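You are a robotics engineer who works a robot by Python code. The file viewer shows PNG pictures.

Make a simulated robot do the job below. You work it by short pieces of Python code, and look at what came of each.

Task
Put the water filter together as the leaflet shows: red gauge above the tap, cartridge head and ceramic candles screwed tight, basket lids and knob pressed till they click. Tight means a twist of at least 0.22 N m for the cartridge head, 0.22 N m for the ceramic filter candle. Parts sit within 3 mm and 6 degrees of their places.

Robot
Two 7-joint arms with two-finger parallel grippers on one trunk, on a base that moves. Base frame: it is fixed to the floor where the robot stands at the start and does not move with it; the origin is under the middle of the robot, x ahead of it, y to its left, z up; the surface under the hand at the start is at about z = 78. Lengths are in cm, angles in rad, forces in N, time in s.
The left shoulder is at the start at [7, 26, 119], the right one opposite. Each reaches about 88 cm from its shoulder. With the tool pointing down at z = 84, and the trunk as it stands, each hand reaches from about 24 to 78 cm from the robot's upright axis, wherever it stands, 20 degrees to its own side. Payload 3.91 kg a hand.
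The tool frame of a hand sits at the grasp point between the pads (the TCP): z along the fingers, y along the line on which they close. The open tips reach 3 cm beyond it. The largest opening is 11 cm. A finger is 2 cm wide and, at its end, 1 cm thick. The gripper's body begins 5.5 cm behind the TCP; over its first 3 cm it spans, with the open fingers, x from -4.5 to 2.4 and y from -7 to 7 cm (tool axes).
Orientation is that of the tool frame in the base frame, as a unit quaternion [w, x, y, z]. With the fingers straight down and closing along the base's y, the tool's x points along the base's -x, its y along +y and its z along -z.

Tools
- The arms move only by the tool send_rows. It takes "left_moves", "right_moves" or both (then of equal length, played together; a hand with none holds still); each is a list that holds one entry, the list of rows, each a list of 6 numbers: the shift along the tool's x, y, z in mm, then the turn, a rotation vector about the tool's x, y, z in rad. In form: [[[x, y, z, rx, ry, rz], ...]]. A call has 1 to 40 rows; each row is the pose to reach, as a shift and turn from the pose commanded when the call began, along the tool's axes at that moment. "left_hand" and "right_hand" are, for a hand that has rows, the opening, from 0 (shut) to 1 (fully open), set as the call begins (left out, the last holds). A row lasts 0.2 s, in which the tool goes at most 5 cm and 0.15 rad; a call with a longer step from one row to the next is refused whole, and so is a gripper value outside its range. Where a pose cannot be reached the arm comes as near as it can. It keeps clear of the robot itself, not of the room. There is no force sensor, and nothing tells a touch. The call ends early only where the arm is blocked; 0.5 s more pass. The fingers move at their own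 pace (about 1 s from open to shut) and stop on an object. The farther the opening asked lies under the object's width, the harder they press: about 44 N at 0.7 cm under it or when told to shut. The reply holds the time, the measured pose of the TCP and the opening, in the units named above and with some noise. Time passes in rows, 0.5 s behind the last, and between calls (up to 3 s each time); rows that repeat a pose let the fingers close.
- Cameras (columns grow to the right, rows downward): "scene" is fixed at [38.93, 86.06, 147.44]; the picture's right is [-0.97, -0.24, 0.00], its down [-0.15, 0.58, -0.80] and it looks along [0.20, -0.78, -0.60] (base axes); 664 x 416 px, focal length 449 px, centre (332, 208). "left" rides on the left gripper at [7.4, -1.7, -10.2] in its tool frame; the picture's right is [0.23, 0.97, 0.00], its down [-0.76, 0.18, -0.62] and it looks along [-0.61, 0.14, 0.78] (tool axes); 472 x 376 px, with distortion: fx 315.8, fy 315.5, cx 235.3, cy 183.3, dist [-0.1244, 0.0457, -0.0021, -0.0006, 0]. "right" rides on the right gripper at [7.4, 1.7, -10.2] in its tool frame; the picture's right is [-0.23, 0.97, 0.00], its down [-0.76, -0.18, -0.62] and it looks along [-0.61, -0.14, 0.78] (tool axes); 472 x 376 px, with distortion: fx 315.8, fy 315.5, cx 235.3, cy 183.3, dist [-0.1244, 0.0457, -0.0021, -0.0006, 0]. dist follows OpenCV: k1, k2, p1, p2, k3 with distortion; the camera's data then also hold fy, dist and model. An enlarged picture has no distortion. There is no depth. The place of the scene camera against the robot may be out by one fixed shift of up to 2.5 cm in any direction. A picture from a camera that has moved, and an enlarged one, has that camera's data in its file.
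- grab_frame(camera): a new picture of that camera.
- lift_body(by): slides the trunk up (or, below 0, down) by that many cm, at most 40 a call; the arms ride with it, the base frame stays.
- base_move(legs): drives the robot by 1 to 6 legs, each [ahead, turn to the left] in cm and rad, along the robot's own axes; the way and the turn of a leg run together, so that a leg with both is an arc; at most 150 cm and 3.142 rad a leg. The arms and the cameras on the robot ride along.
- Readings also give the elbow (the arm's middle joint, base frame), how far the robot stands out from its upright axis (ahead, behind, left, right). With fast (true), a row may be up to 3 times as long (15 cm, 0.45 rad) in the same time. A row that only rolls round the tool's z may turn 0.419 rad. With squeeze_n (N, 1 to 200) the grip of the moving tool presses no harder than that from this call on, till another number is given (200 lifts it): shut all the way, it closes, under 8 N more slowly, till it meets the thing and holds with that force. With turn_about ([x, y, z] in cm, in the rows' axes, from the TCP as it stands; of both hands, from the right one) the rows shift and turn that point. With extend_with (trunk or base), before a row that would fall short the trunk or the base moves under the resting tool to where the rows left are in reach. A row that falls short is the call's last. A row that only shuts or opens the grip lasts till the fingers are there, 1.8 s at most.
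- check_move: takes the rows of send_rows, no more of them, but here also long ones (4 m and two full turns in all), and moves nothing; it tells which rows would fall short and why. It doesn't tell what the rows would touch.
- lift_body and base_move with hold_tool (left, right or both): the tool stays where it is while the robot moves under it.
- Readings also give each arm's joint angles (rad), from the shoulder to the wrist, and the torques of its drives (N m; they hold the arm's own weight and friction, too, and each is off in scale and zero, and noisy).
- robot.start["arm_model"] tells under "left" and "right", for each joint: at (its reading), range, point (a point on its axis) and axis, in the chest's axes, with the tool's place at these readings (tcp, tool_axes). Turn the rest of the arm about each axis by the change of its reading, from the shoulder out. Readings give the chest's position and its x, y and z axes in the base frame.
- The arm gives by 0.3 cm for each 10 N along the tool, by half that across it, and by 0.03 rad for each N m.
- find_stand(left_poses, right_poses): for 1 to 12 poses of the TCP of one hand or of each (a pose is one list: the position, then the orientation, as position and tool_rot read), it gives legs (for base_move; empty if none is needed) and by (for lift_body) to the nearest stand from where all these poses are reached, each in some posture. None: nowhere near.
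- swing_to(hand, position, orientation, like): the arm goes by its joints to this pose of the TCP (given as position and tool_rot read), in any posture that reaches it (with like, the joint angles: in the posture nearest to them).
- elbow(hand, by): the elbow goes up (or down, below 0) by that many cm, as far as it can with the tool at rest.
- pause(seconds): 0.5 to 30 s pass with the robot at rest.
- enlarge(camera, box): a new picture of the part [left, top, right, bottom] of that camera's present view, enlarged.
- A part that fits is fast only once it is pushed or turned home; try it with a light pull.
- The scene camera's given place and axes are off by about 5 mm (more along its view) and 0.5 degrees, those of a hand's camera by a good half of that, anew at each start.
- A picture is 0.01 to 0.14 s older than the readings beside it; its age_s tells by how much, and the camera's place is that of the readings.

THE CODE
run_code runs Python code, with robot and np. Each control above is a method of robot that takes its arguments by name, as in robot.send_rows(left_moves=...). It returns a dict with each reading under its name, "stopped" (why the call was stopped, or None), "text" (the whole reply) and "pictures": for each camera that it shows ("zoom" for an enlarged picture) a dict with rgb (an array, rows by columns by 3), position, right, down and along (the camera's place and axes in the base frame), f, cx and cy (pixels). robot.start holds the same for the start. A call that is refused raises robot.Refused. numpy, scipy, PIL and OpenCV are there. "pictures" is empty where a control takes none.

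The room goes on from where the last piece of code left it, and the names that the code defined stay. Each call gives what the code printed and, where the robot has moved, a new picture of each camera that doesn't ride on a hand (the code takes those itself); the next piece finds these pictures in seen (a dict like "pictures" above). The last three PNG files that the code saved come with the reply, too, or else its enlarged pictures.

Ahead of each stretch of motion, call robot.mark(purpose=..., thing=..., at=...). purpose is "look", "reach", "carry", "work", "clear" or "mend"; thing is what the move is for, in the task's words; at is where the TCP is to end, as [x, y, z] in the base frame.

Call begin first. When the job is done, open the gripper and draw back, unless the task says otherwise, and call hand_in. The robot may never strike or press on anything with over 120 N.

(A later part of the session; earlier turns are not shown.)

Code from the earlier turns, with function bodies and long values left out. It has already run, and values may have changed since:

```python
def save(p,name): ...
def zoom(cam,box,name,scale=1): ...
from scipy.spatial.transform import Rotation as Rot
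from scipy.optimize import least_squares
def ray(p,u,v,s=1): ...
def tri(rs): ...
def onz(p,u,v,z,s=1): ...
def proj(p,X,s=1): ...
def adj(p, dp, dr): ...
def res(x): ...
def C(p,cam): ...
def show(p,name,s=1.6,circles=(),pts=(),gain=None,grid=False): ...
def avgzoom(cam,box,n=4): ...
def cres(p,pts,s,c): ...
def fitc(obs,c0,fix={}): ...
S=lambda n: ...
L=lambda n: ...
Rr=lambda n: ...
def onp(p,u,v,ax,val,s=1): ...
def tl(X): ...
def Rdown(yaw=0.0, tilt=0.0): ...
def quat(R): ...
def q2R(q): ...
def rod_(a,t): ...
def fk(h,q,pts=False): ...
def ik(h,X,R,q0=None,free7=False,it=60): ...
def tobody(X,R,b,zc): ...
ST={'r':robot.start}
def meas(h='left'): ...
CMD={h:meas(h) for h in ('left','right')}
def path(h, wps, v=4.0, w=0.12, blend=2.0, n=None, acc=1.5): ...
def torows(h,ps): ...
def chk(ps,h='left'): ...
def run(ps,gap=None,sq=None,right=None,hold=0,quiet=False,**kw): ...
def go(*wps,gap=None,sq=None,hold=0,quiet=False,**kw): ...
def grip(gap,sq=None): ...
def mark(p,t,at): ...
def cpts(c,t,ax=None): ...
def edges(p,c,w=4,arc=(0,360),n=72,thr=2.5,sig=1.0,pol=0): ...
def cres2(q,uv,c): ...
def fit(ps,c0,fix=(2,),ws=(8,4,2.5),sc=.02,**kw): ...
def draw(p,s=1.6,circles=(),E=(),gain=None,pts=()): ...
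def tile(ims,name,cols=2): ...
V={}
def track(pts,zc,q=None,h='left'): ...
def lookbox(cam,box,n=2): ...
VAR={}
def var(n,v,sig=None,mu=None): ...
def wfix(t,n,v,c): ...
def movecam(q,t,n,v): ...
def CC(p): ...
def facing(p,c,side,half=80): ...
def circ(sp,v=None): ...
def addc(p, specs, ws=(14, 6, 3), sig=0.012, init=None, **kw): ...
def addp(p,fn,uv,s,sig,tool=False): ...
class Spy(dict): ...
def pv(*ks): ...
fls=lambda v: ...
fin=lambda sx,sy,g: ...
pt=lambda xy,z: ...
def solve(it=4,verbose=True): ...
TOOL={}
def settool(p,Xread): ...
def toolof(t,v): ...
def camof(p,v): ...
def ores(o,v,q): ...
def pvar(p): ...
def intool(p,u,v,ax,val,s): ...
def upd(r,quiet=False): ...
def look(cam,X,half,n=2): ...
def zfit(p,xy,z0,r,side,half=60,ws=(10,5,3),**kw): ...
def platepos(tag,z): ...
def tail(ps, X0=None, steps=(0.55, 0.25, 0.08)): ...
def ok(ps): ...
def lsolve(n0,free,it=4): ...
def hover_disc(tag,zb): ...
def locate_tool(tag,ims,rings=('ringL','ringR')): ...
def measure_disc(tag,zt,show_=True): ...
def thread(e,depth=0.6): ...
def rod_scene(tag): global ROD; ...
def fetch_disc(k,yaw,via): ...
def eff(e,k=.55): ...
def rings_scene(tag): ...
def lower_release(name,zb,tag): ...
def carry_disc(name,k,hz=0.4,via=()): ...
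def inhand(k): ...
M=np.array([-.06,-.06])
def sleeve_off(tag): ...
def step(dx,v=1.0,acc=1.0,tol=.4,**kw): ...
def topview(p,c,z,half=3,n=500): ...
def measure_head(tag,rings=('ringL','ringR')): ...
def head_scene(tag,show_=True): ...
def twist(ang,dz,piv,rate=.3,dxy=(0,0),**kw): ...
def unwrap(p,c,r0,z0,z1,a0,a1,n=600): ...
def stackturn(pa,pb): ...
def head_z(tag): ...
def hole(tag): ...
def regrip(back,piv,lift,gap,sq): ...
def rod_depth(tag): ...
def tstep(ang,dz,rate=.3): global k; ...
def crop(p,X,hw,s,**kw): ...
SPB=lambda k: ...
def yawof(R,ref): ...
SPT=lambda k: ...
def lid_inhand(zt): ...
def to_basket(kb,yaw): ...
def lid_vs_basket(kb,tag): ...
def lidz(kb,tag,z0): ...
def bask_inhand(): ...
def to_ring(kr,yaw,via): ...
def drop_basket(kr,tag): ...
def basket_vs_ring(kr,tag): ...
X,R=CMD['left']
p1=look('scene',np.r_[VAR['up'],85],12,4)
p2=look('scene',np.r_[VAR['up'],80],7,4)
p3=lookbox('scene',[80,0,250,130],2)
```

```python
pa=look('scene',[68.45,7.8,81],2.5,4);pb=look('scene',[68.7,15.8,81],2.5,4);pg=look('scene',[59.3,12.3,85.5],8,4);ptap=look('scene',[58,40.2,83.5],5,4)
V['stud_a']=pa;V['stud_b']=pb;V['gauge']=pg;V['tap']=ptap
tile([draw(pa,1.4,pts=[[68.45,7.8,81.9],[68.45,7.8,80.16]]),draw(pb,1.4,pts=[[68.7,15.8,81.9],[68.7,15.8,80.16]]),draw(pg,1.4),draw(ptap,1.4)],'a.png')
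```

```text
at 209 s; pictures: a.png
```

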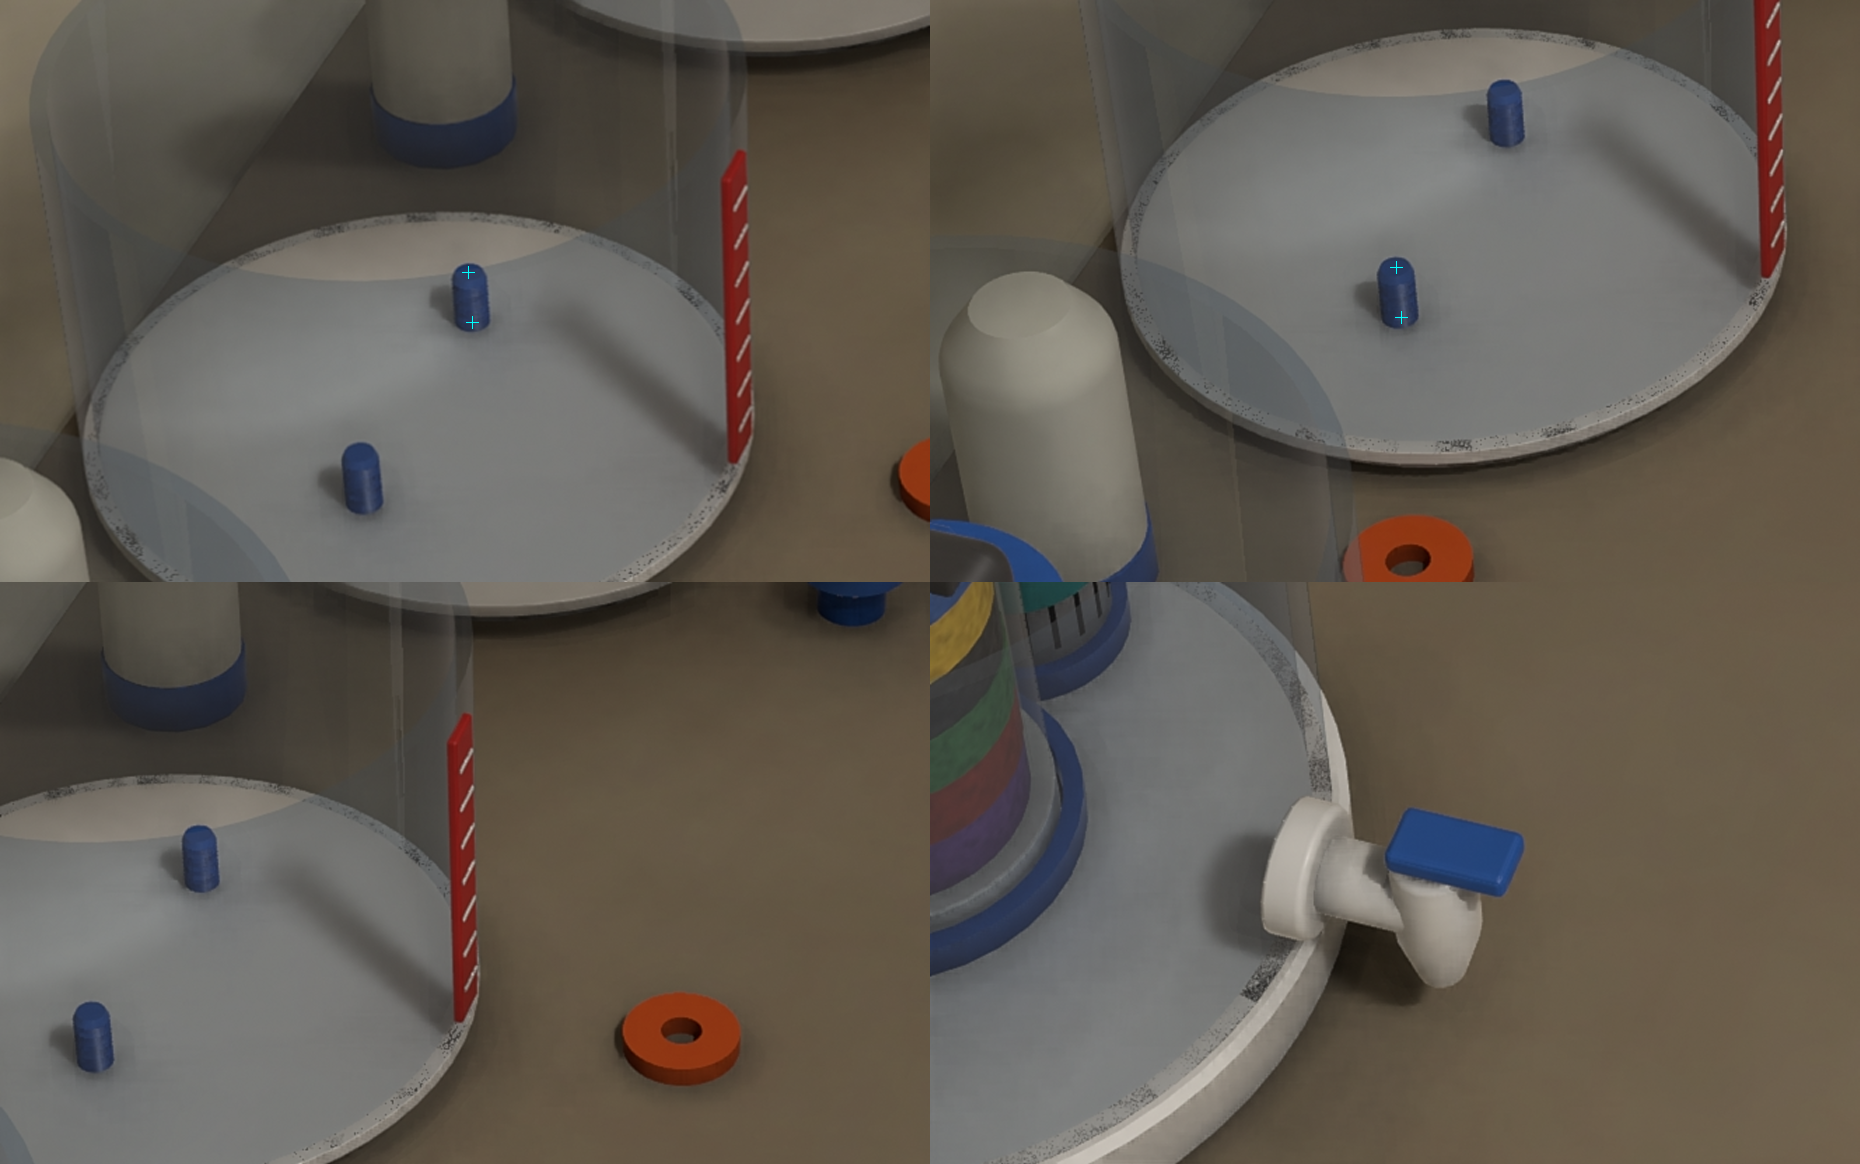

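```python
S={}
ims=[]
for k,p,c0 in(('a',pa,[68.45,7.8]),('b',pb,[68.7,15.8])):
    c=np.r_[c0,80.16,.47]
    c,E,st=fit(p,c,fix=(2,),ws=(4,3,2),arc=facing(p,c,'near',85),n=48,pol=(1,.8,-.2));S[k]=c;print(k,c,st)
    ims.append(crop(p,c[:3]+[0,0,.8],300,6,E=E,circles=[c]))
tile(ims,'a.png')
d=S['b'][:2]-S['a'][:2];print('stud line',np.degrees(np.arctan2(d[1],d[0])),np.linalg.norm(d),(S['a'][:2]+S['b'][:2])/2,VAR['up'])
q=CC(ptap)
for a,b in(((462,276),(573,300)),((478,229),(590,251))):
    A=onz(q,*a,85.1,1.4);B=onz(q,*b,85.1,1.4);print(A,B,np.degrees(np.arctan2(*(B-A)[1::-1])), np.degrees(np.arctan2(*((A+B)[:2]/2-VAR['ring'])[::-1])))
X,R=CMD['left'];G=np.r_[VAR['up']+[0,-8.82],89.6]
ps=path('left',[(X+[0,0,10],R),(np.r_[69.4,38,101],Rdown(-1.3)),(G+[0,0,8],Rdown(0)),(G,Rdown(0))],v=4.5,w=.14)
print(len(ps));print(robot.check_move(left_moves=[torows('left',ps)])['text'])
```

```text
a [68.463  7.764 80.16   0.486] (23, 0.005)
b [68.744 15.78  80.16   0.481] (23, 0.005)
stud line 87.99561569132557 8.02147862234841 [68.604 11.772] [68.581 11.822]
[57.776 40.938 85.1  ] [55.446 40.961 85.1  ] 179.43053576429816 175.0420875364637
[57.849 39.744 85.1  ] [55.485 39.723 85.1  ] -179.4771873026657 -179.51822914297253
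19
every row is in reach
at 209 s; pictures: scene, a.png
```

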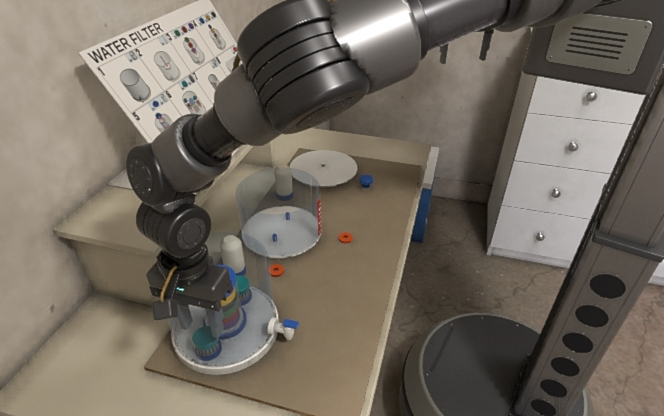

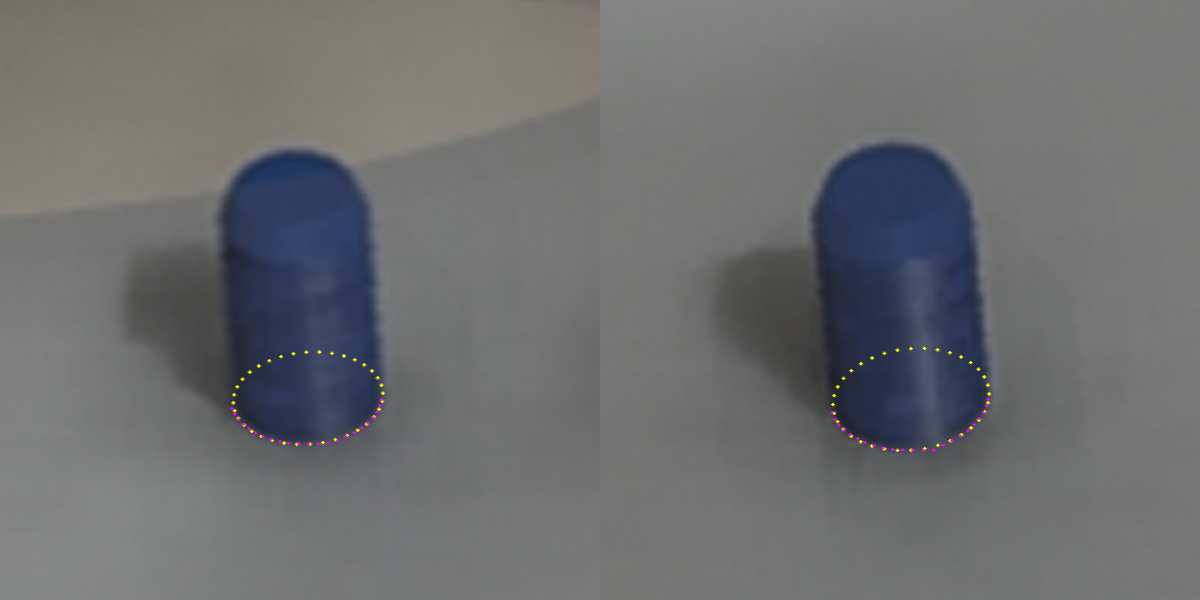

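```python
VAR['up']=np.array([68.59,11.80]);YU=-0.035
G=np.r_[VAR['up']+8.82*np.array([np.cos(np.radians(268)),np.sin(np.radians(268))])-M[:2],89.6]
X,R=CMD['left']
mark('reach','upper tank',G)
ps=path('left',[(X+[0,0,11],R),(np.r_[69.4,38,101.5],Rdown(-1.3)),(G+[0,0,9],Rdown(YU)),(G,Rdown(YU))],v=4.5,w=.14,blend=1.8)
for p in ps: print(p[0].round(1),round(yawof(p[1],-1),2))
ok(ps)
```

```text
[69.7 45.8 90.5] -1.61
[69.7 45.8 92.8] -1.61
[69.7 45.8 96.7] -1.61
[ 69.7  45.3 100.4] -1.58
[ 69.6  42.  101. ] -1.46
[ 69.4  38.5 101.4] -1.32
[ 69.3  34.7 101.2] -1.18
[ 69.2  30.9 100.9] -1.04
[ 69.1  27.1 100.6] -0.91
[ 69.   23.3 100.3] -0.77
[ 68.8  19.6 100. ] -0.63
[68.7 15.8 99.7] -0.5
[68.6 12.  99.3] -0.36
[68.5  8.2 99. ] -0.22
[68.4  4.4 98.7] -0.08
[68.3  3.  95.8] -0.04
[68.3  3.  92.2] -0.04
[68.3  3.  90.2] -0.04
[68.3  3.  89.6] -0.04
at 209 s; pictures: scene
```

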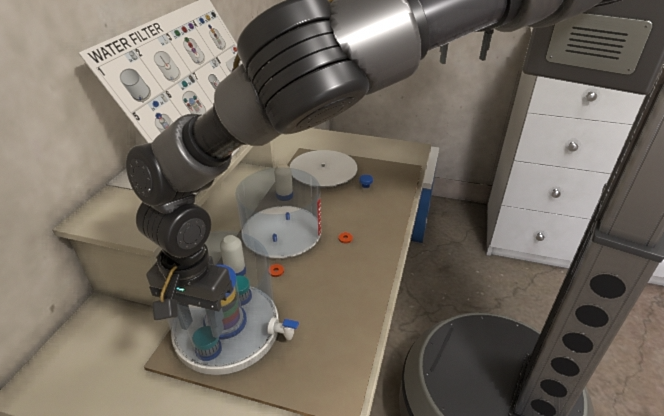

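```python
run(ps,gap=3.5,sq=44)
ph=look('left',np.r_[VAR['up']+[0,-6],82],14,4);V['U0','h']=ph
ps_=look('scene',np.r_[VAR['up']+[0,-8.8],90],5,4);V['U0','s']=ps_
cs=[np.r_[VAR['up'],91.26,9.02],np.r_[VAR['up'],80.16,9.02]]
tile([draw(ph,1.9,circles=cs),draw(ps_,1.4,circles=cs)],'a.png')
```

```text
t 213.5 stop None L [68.202  3.083 89.636] read-cmd [-0.142  0.105 -0.04 ] cam-cmd [-0.138 -0.029  0.112] rerr [0.002 0.003 0.002] gap 3.56 q [ 1.23   0.37  -1.761  1.175 -1.162 -0.173  2.634] tau [21.03, 1.48, 5.78, 1.88, 0.17, -0.06, 0.01] zc 138.58
at 214 s; pictures: scene, a.png
```

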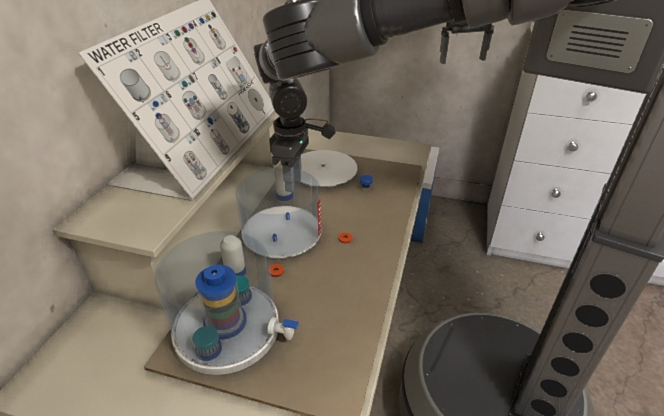

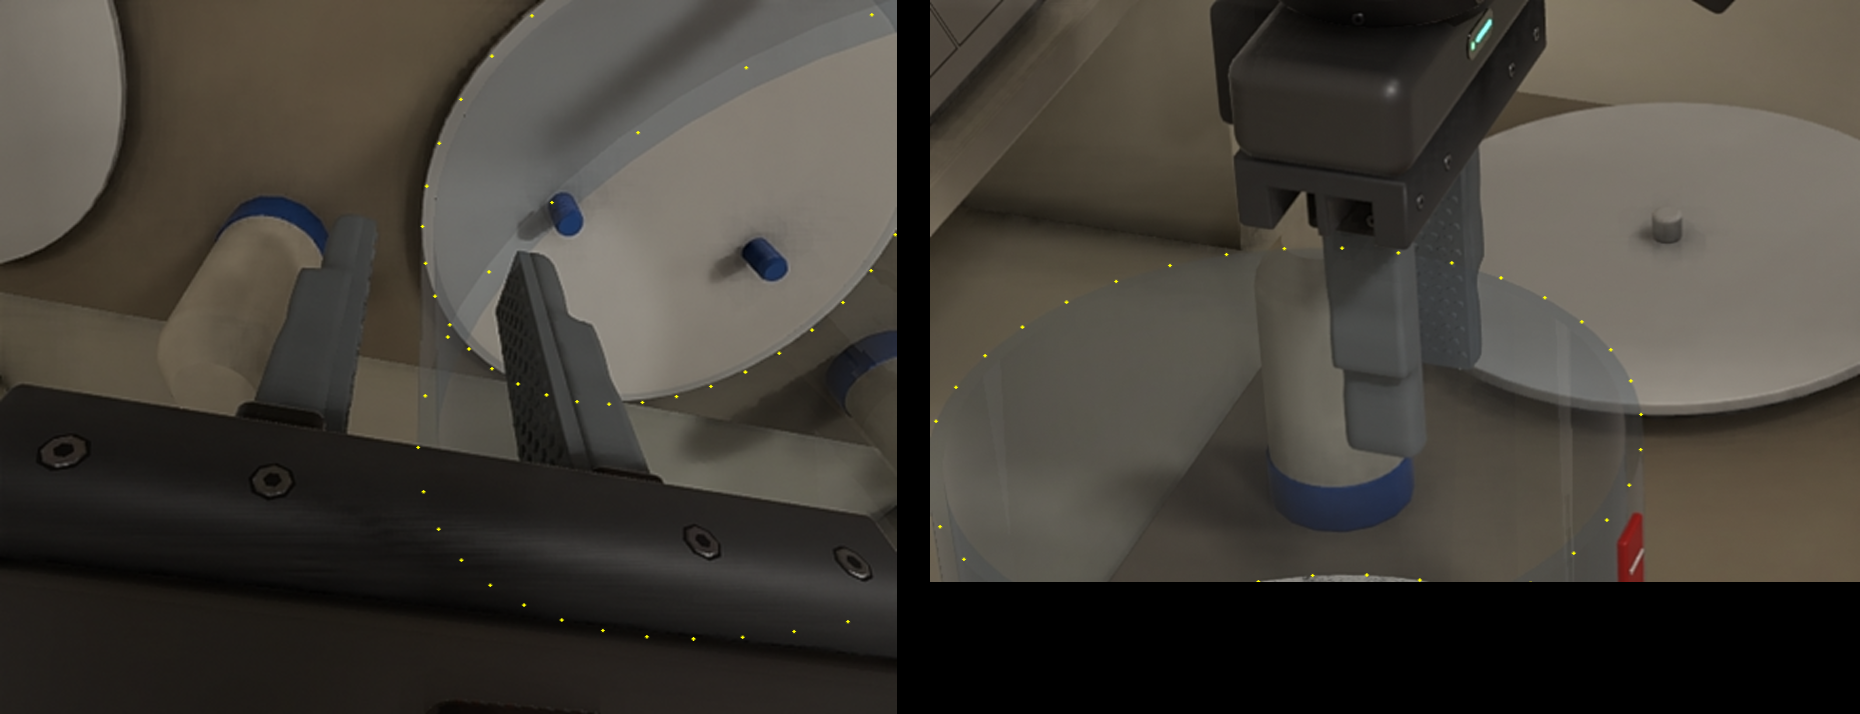

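```python
pl=lookbox('scene',[160,40,280,200],3);V['leaf2']=pl
pl2=lookbox('scene',[170,105,265,190],3)
pt_=look('scene',np.r_[VAR['ring'],87],15,6);V['low_before']=pt_
cs=[np.r_[VAR['ring'],94.74,9.0],np.r_[VAR['ring'],94.74,8.59],np.r_[VAR['ringL'],84.67,2.03],np.r_[VAR['ringR'],84.67,2.03]]
tile([draw(pl,2.0),draw(pl2,2.0)],'a.png')
tile([draw(pt_,2.6,circles=cs)],'b.png')
```

```text
at 214 s; pictures: b.png
```

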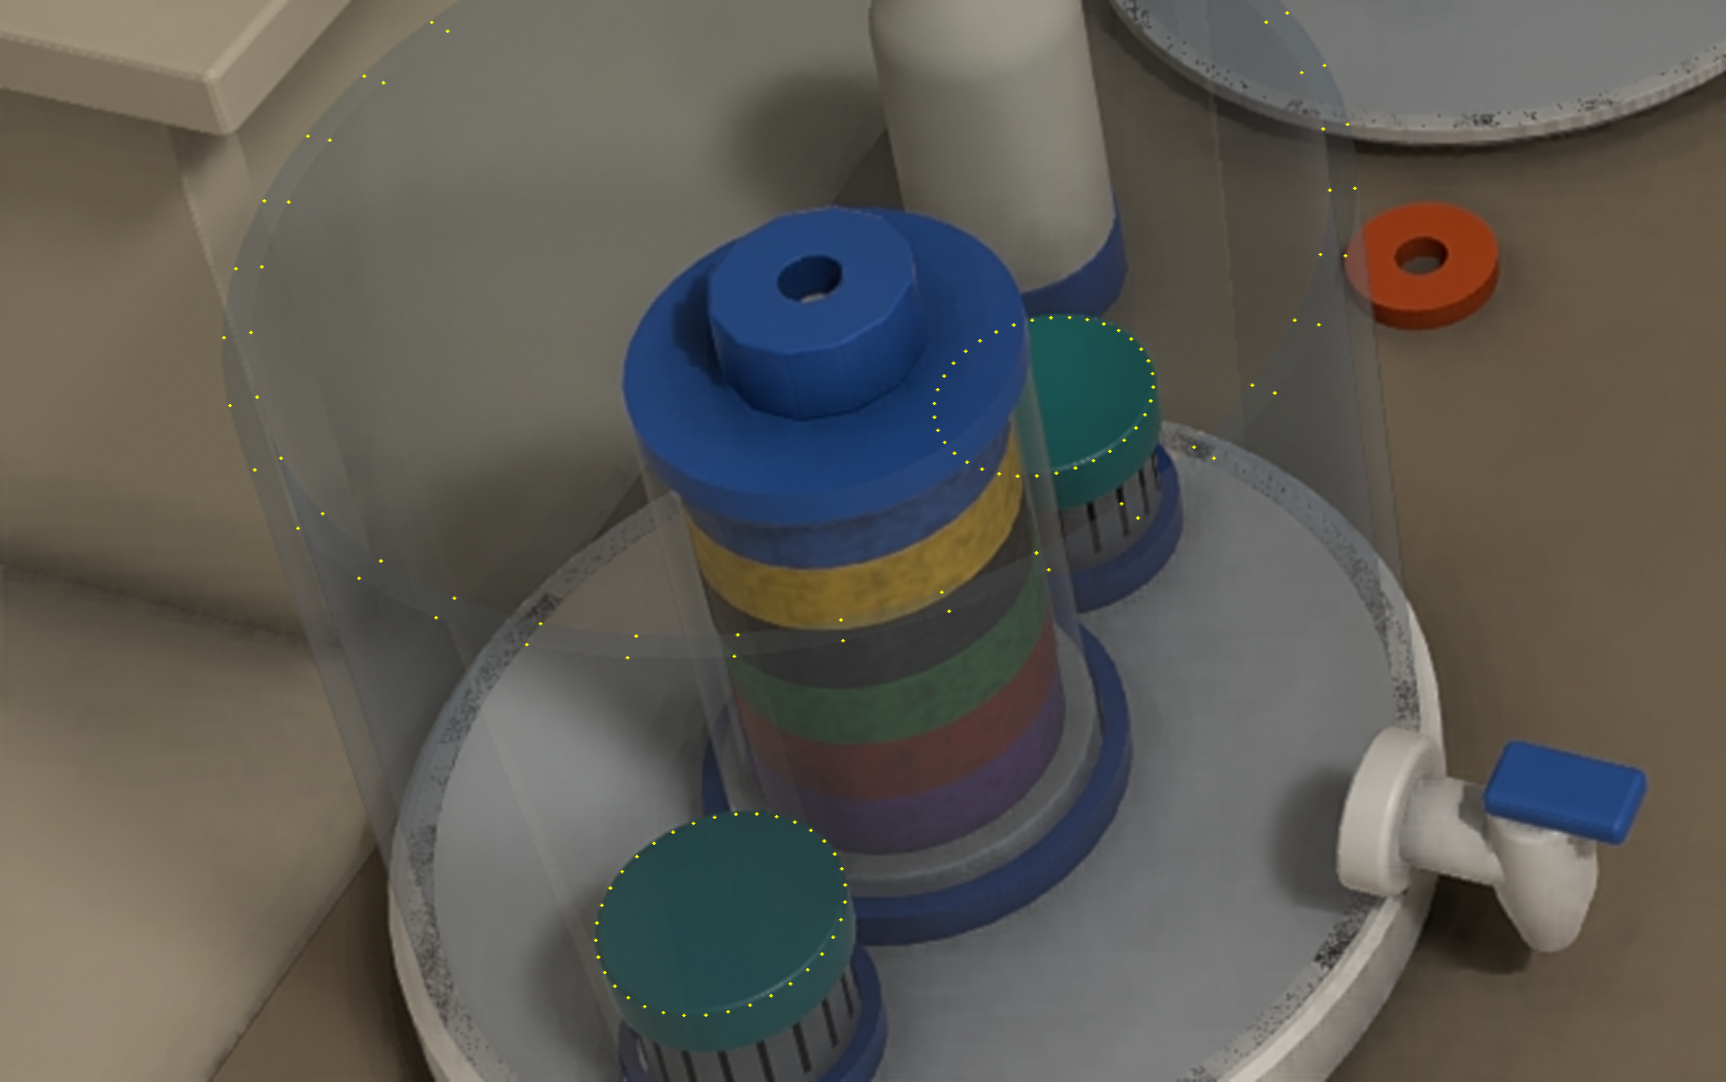

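```python
tile([draw(pl,2.0)],'a.png');tile([draw(pl2,2.2)],'b.png')
```

```text
at 214 s; pictures: a.png, b.png
```

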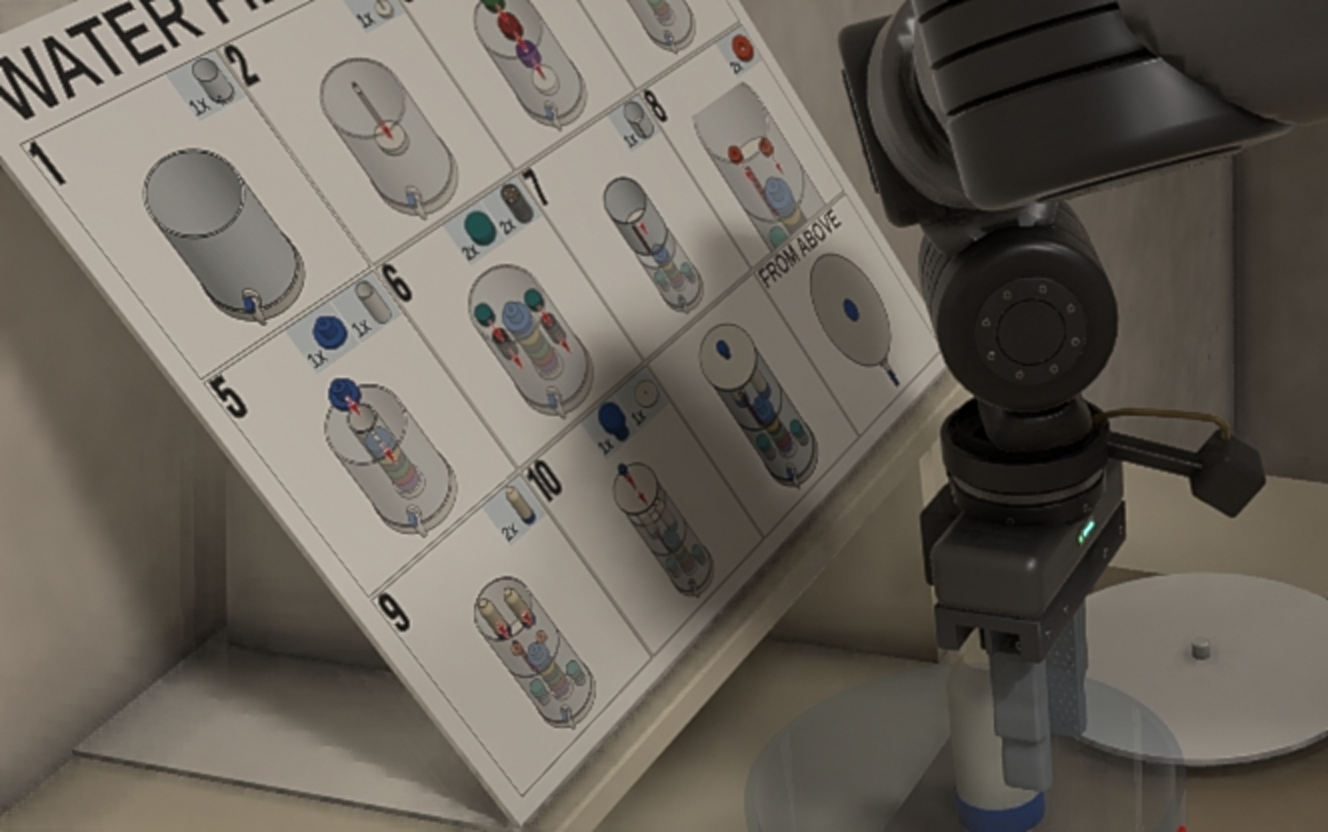

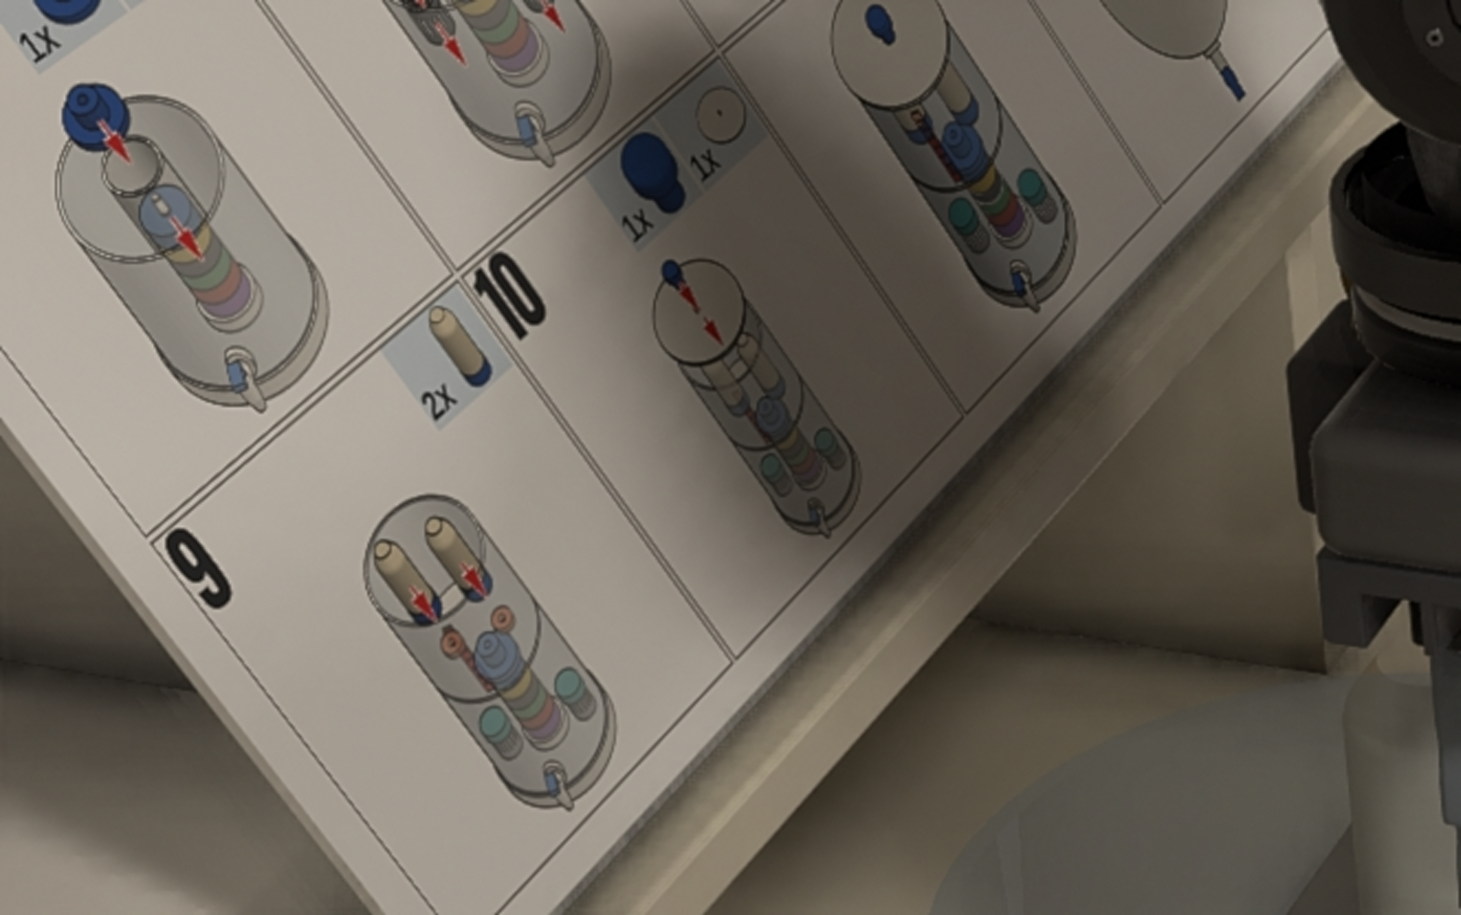

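```python
grip(0,44)
pu=look('scene',np.r_[VAR['up'],80],7,4);V['U1','s']=pu
for k,c0 in(('a',S['a']),('b',S['b'])):
    c,E,st=fit(pu,c0,fix=(2,3),ws=(6,3,2),arc=facing(pu,c0,'near',85),n=48,pol=(1,.8,-.2));print(k,c,c-c0,st)
tU1=ST['r']['time']
```

```text
t 214.3 stop None L [68.213  3.059 89.615] read-cmd [-0.132  0.075 -0.06 ] cam-cmd [-0.127 -0.047  0.09 ] rerr [0.001 0.003 0.001] gap 0.46 q [ 1.23   0.37  -1.761  1.175 -1.161 -0.171  2.632] tau [20.38, 1.18, 5.95, 1.57, 0.17, -0.11, 0.01] zc 138.58
a [68.459  7.817 80.16   0.486] [-0.004  0.054  0.     0.   ] (23, 0.004)
b [68.744 15.831 80.16   0.481] [-0.    0.05  0.    0.  ] (23, 0.006)
at 214 s; pictures: scene, 1778_zoom.png, 1779_zoom.png, 1780_zoom.png
```

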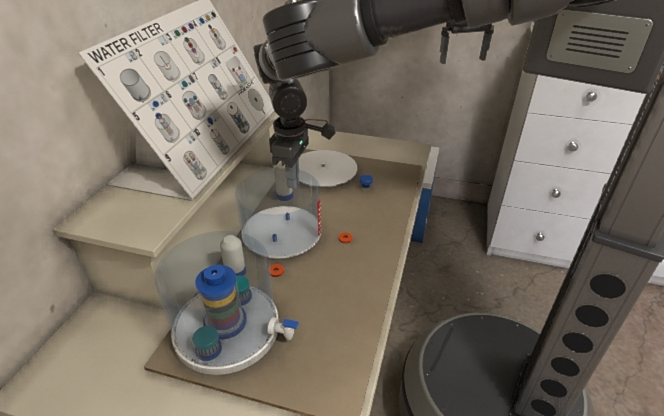

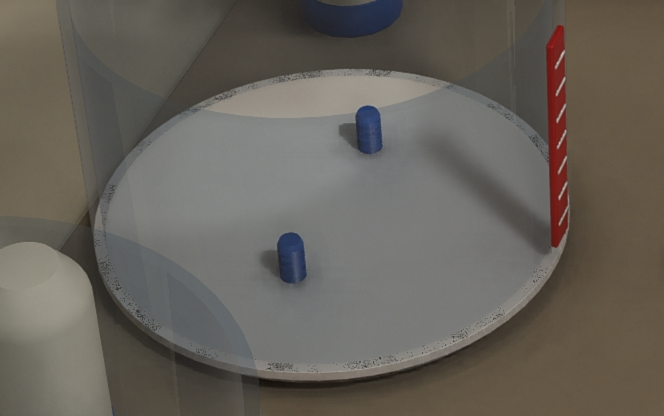

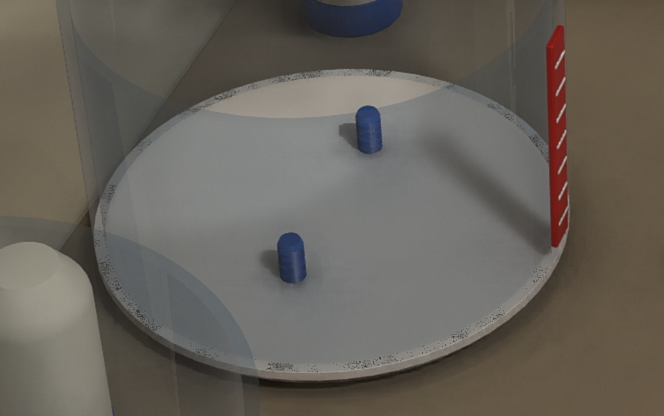

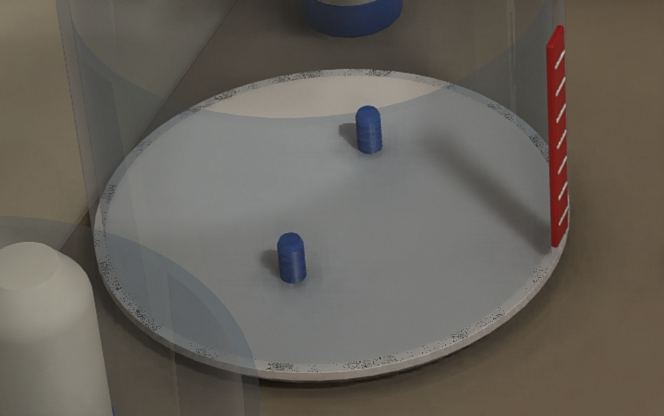

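```python
V['U1','h']=look('left',np.r_[VAR['up']+[0,-3],80],10,4)
X,R=CMD['left'];XU=X.copy()
D=np.r_[VAR['ring']-(VAR['up']+[0.01,.03]),15.0]
mark('carry','upper tank',XU+D)
ps=ok(path('left',[(X+[0,0,11],R),(X+[.1,4,18],R)],v=3.2,acc=.8,blend=3))
run(ps)
t=ST['r']['time'];dX=TOOL[t][0]-TOOL[tU1][0]
cU=np.r_[VAR['up']+[.01,.03],80.16]+dX
ph=look('left',cU+[0,-3,0],10,4);ps_=look('scene',cU+[0,0,2],11,4);V['U2','h']=ph;V['U2','s']=ps_
cs=[np.r_[cU,9.02],np.r_[cU+[0,0,11.1],9.02]]
tile([draw(ph,1.9,circles=cs),draw(ps_,1.55,circles=cs)],'a.png')
```

```text
t 216.9 stop None L [ 68.392   6.972 107.531] read-cmd [-0.132 -0.105 -0.04 ] cam-cmd [ 0.032 -0.041 -0.098] rerr [-0.003  0.002  0.002] gap 0.47 q [ 1.682  0.543 -1.932  1.628 -1.258  0.08   2.916] tau [21.85, -0.47, 7.21, 0.57, -0.18, -0.08, -0.17] zc 138.39
at 217 s; pictures: scene
```

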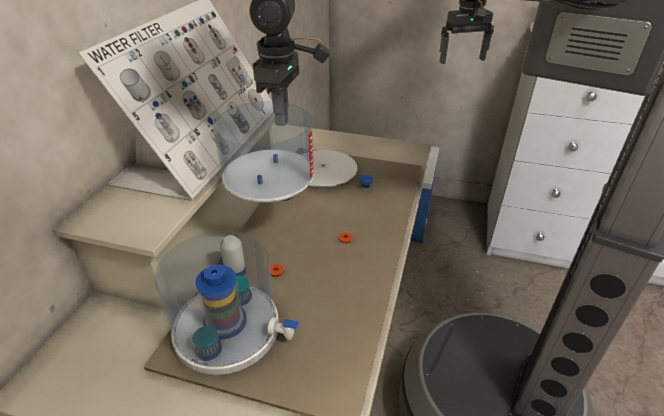

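```python
tile([draw(ph,1.9,circles=cs),draw(ps_,1.45,circles=cs)],'a.png')
pz=look('scene',cU,7,4);V['U2','z']=pz
tile([draw(pz,2.4,circles=cs[:1])],'b.png')
```

```text
at 217 s; pictures: a.png, b.png
```

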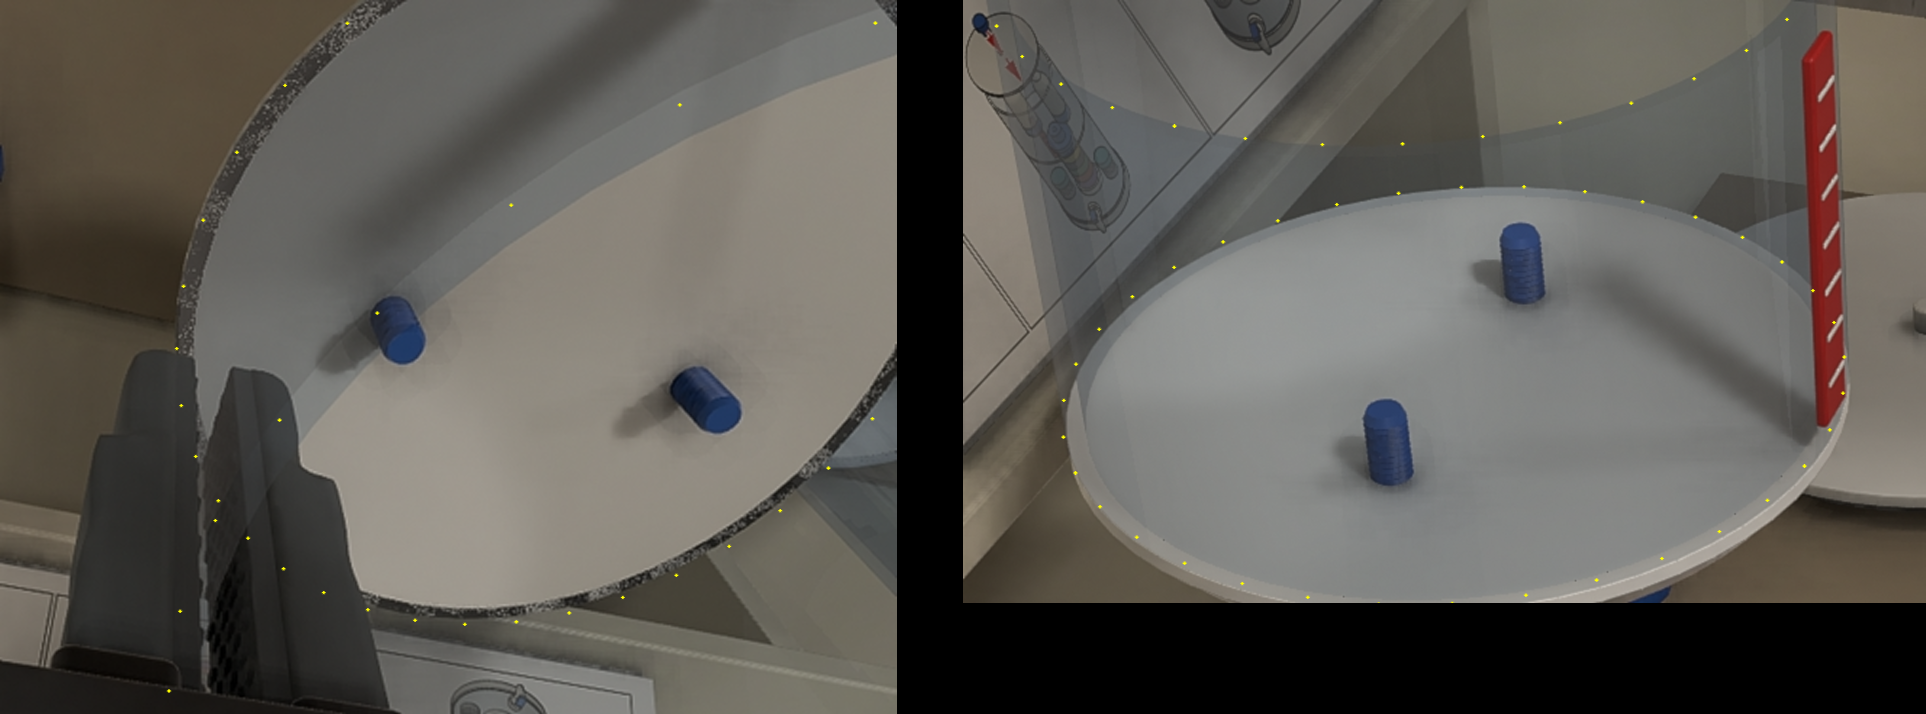

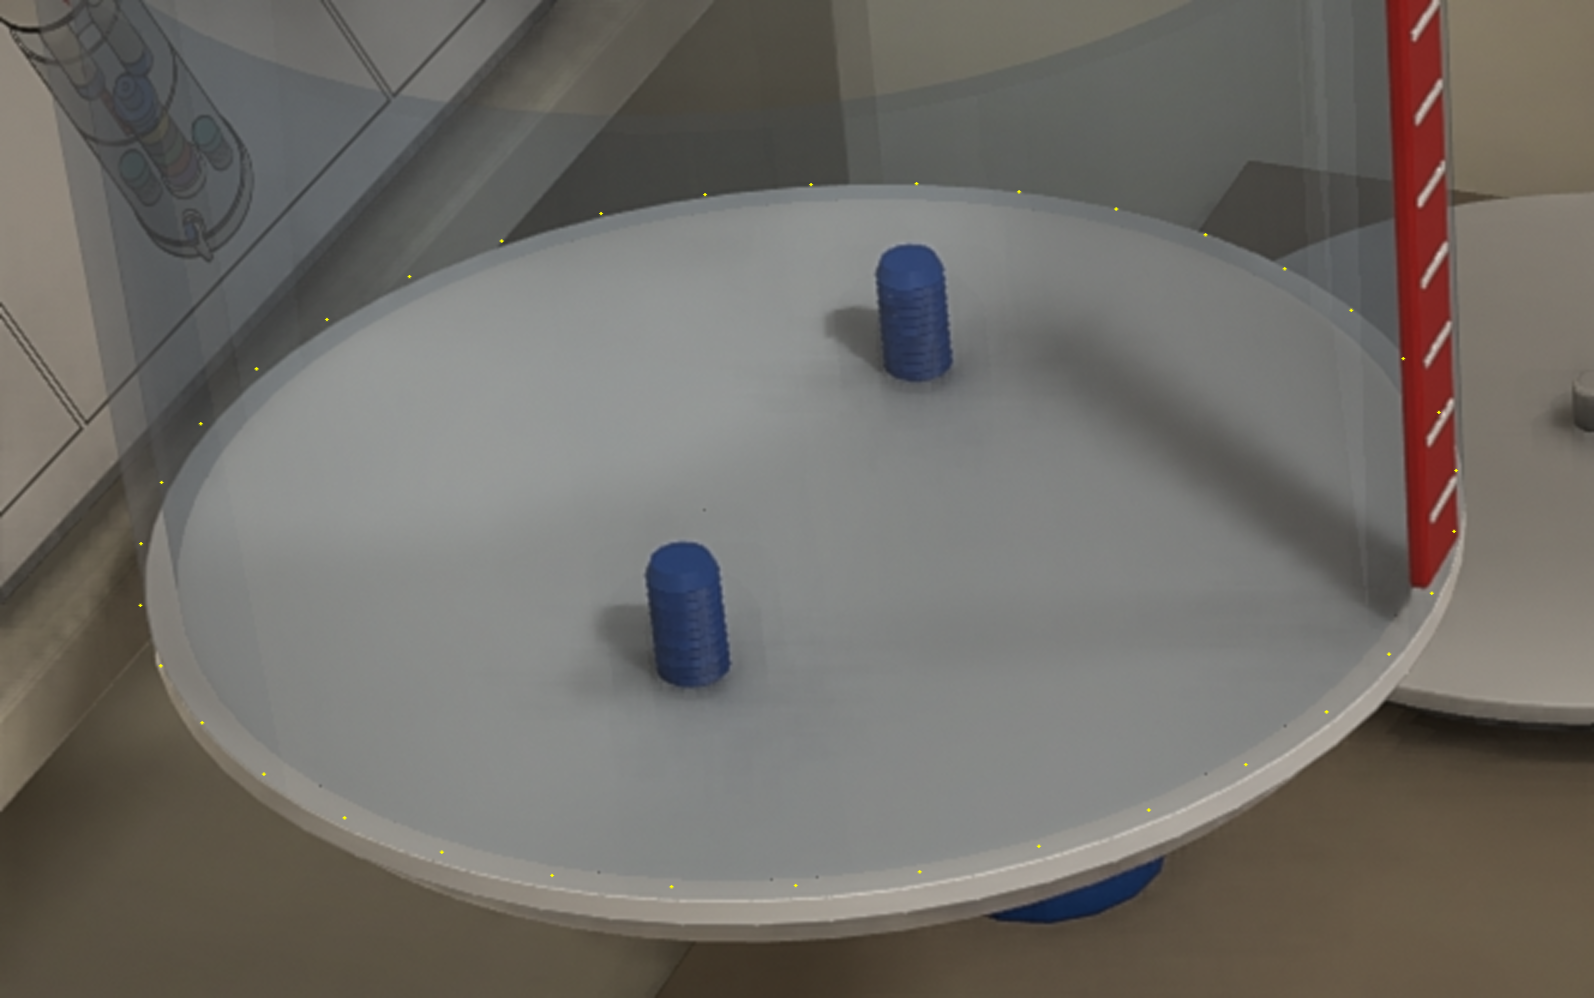

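```python
def CC(p): return p if p['cam']=='raw' else camof(p,VAR)
def inframe(q,X,R):
    o=dict(q);o['cam']='raw';o['position']=R.T@(q['position']-X)
    for k in('right','down','along'):o[k]=R.T@q[k]
    return o
def pose_fit(items,X,R,ws=(14,7,3.5,2.5),free=(0,1,2,3,4,5),sc=.02,prior=None):
    # items: (picture, circle in the thing's frame, side or arcs, edge options, weight)
    Q={id(it[0]):CC(it[0]) for it in items};x=np.zeros(6);free=list(free)
    P=lambda x:(X+x[:3],Rot.from_rotvec(x[3:]).as_matrix()@R)
    for w in ws:
        E=[]
        for p,c,side,kw,wt in items:
            q=inframe(Q[id(p)],*P(x));arc=facing(q,c,*side) if isinstance(side,tuple) else side
            E.append(edges(q,np.array(c,float),w,arc=arc,**kw))
        def f(y):
            z=x.copy();z[free]=y;Xx,Rx=P(z)
            return np.concatenate([cres2(inframe(Q[id(it[0])],Xx,Rx),e,it[1])*it[4] for it,e in zip(items,E)]+([z/np.array(prior)*sc] if prior is not None else []))
        s=least_squares(f,x[free],loss='soft_l1',f_scale=sc,x_scale='jac');s=least_squares(f,s.x,loss='cauchy',f_scale=sc,x_scale='jac');x[free]=s.x
    Xx,Rx=P(x);rep=[(len(e),round(float(np.median(cres2(inframe(Q[id(it[0])],Xx,Rx),e,it[1]))),3) if len(e) else 0) for it,e in zip(items,E)]
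    return Xx,Rx,E,rep
def pose_draw(items,E,X,R,scales,extra=()):
    ims=[];seen_=[]
    for it in items:
        if any(it[0] is s for s in seen_):continue
        seen_.append(it[0]);q=inframe(CC(it[0]),X,R)
        ims.append(draw(q,scales[it[0]['cam']],circles=list(extra),E=[e for i,e in zip(items,E) if i[0] is it[0]]))
    return ims
Rz=lambda a:Rot.from_euler('z',a).as_matrix()
BLUE=(1,.8,-.2)
def up_items(ph,pz):
    it=[]
    for p in(ph,pz):
        if p is None: continue
        for sy in(-4.01,4.01): it.append((p,[0,sy,0,.483],('near',80),dict(n=40,pol=BLUE),1))
    return it
# reference: on the table
its=up_items(V['U1','h'],V['U1','s'])+[(V['U1','h'],[0,0,0,9.02],[(-20,80),(200,255)],dict(),.5)]
X1,R1,E,rep=pose_fit(its,np.r_[68.6,11.82,80.16],Rz(np.radians(-2)),ws=(5,3,2.5),prior=[1,1,1,.05,.05,.05]);print(X1,Rot.from_matrix(R1).as_rotvec(),rep)
ims=pose_draw(its,E,X1,R1,{'left':1.9,'scene':1.45},extra=[[0,0,0,9.02]])
its=up_items(ph,pz)+[(ph,[0,0,0,9.02],[(-20,80),(200,255)],dict(),.5),(pz,[0,0,0,9.02],('far',70),dict(),.5)]
X2,R2,E,rep=pose_fit(its,cU+[0,-.1,-.12],Rot.from_rotvec([-.012,0,0]).as_matrix()@Rz(np.radians(-2)),ws=(7,4,2.5),prior=[1,1,1,.05,.05,.05]);print(X2,X2-cU,Rot.from_matrix(R2).as_rotvec(),rep)
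ims+=pose_draw(its,E,X2,R2,{'left':1.9,'scene':1.45},extra=[[0,0,0,9.02],[0,0,11.1,9.02]])
tile(ims,'a.png')
```

```text
[68.543 11.802 80.145] [ 0.003  0.016 -0.023] [(14, 0.045), (18, -0.001), (18, -0.002), (14, -0.002), (22, 0.001)]
[68.693 15.702 97.997] [-0.086 -0.041 -0.079] [-0.007  0.004 -0.035] [(18, 0.002), (18, 0.001), (18, -0.01), (18, -0.003), (16, -0.027), (28, -0.01)]
at 217 s; pictures: a.png
```

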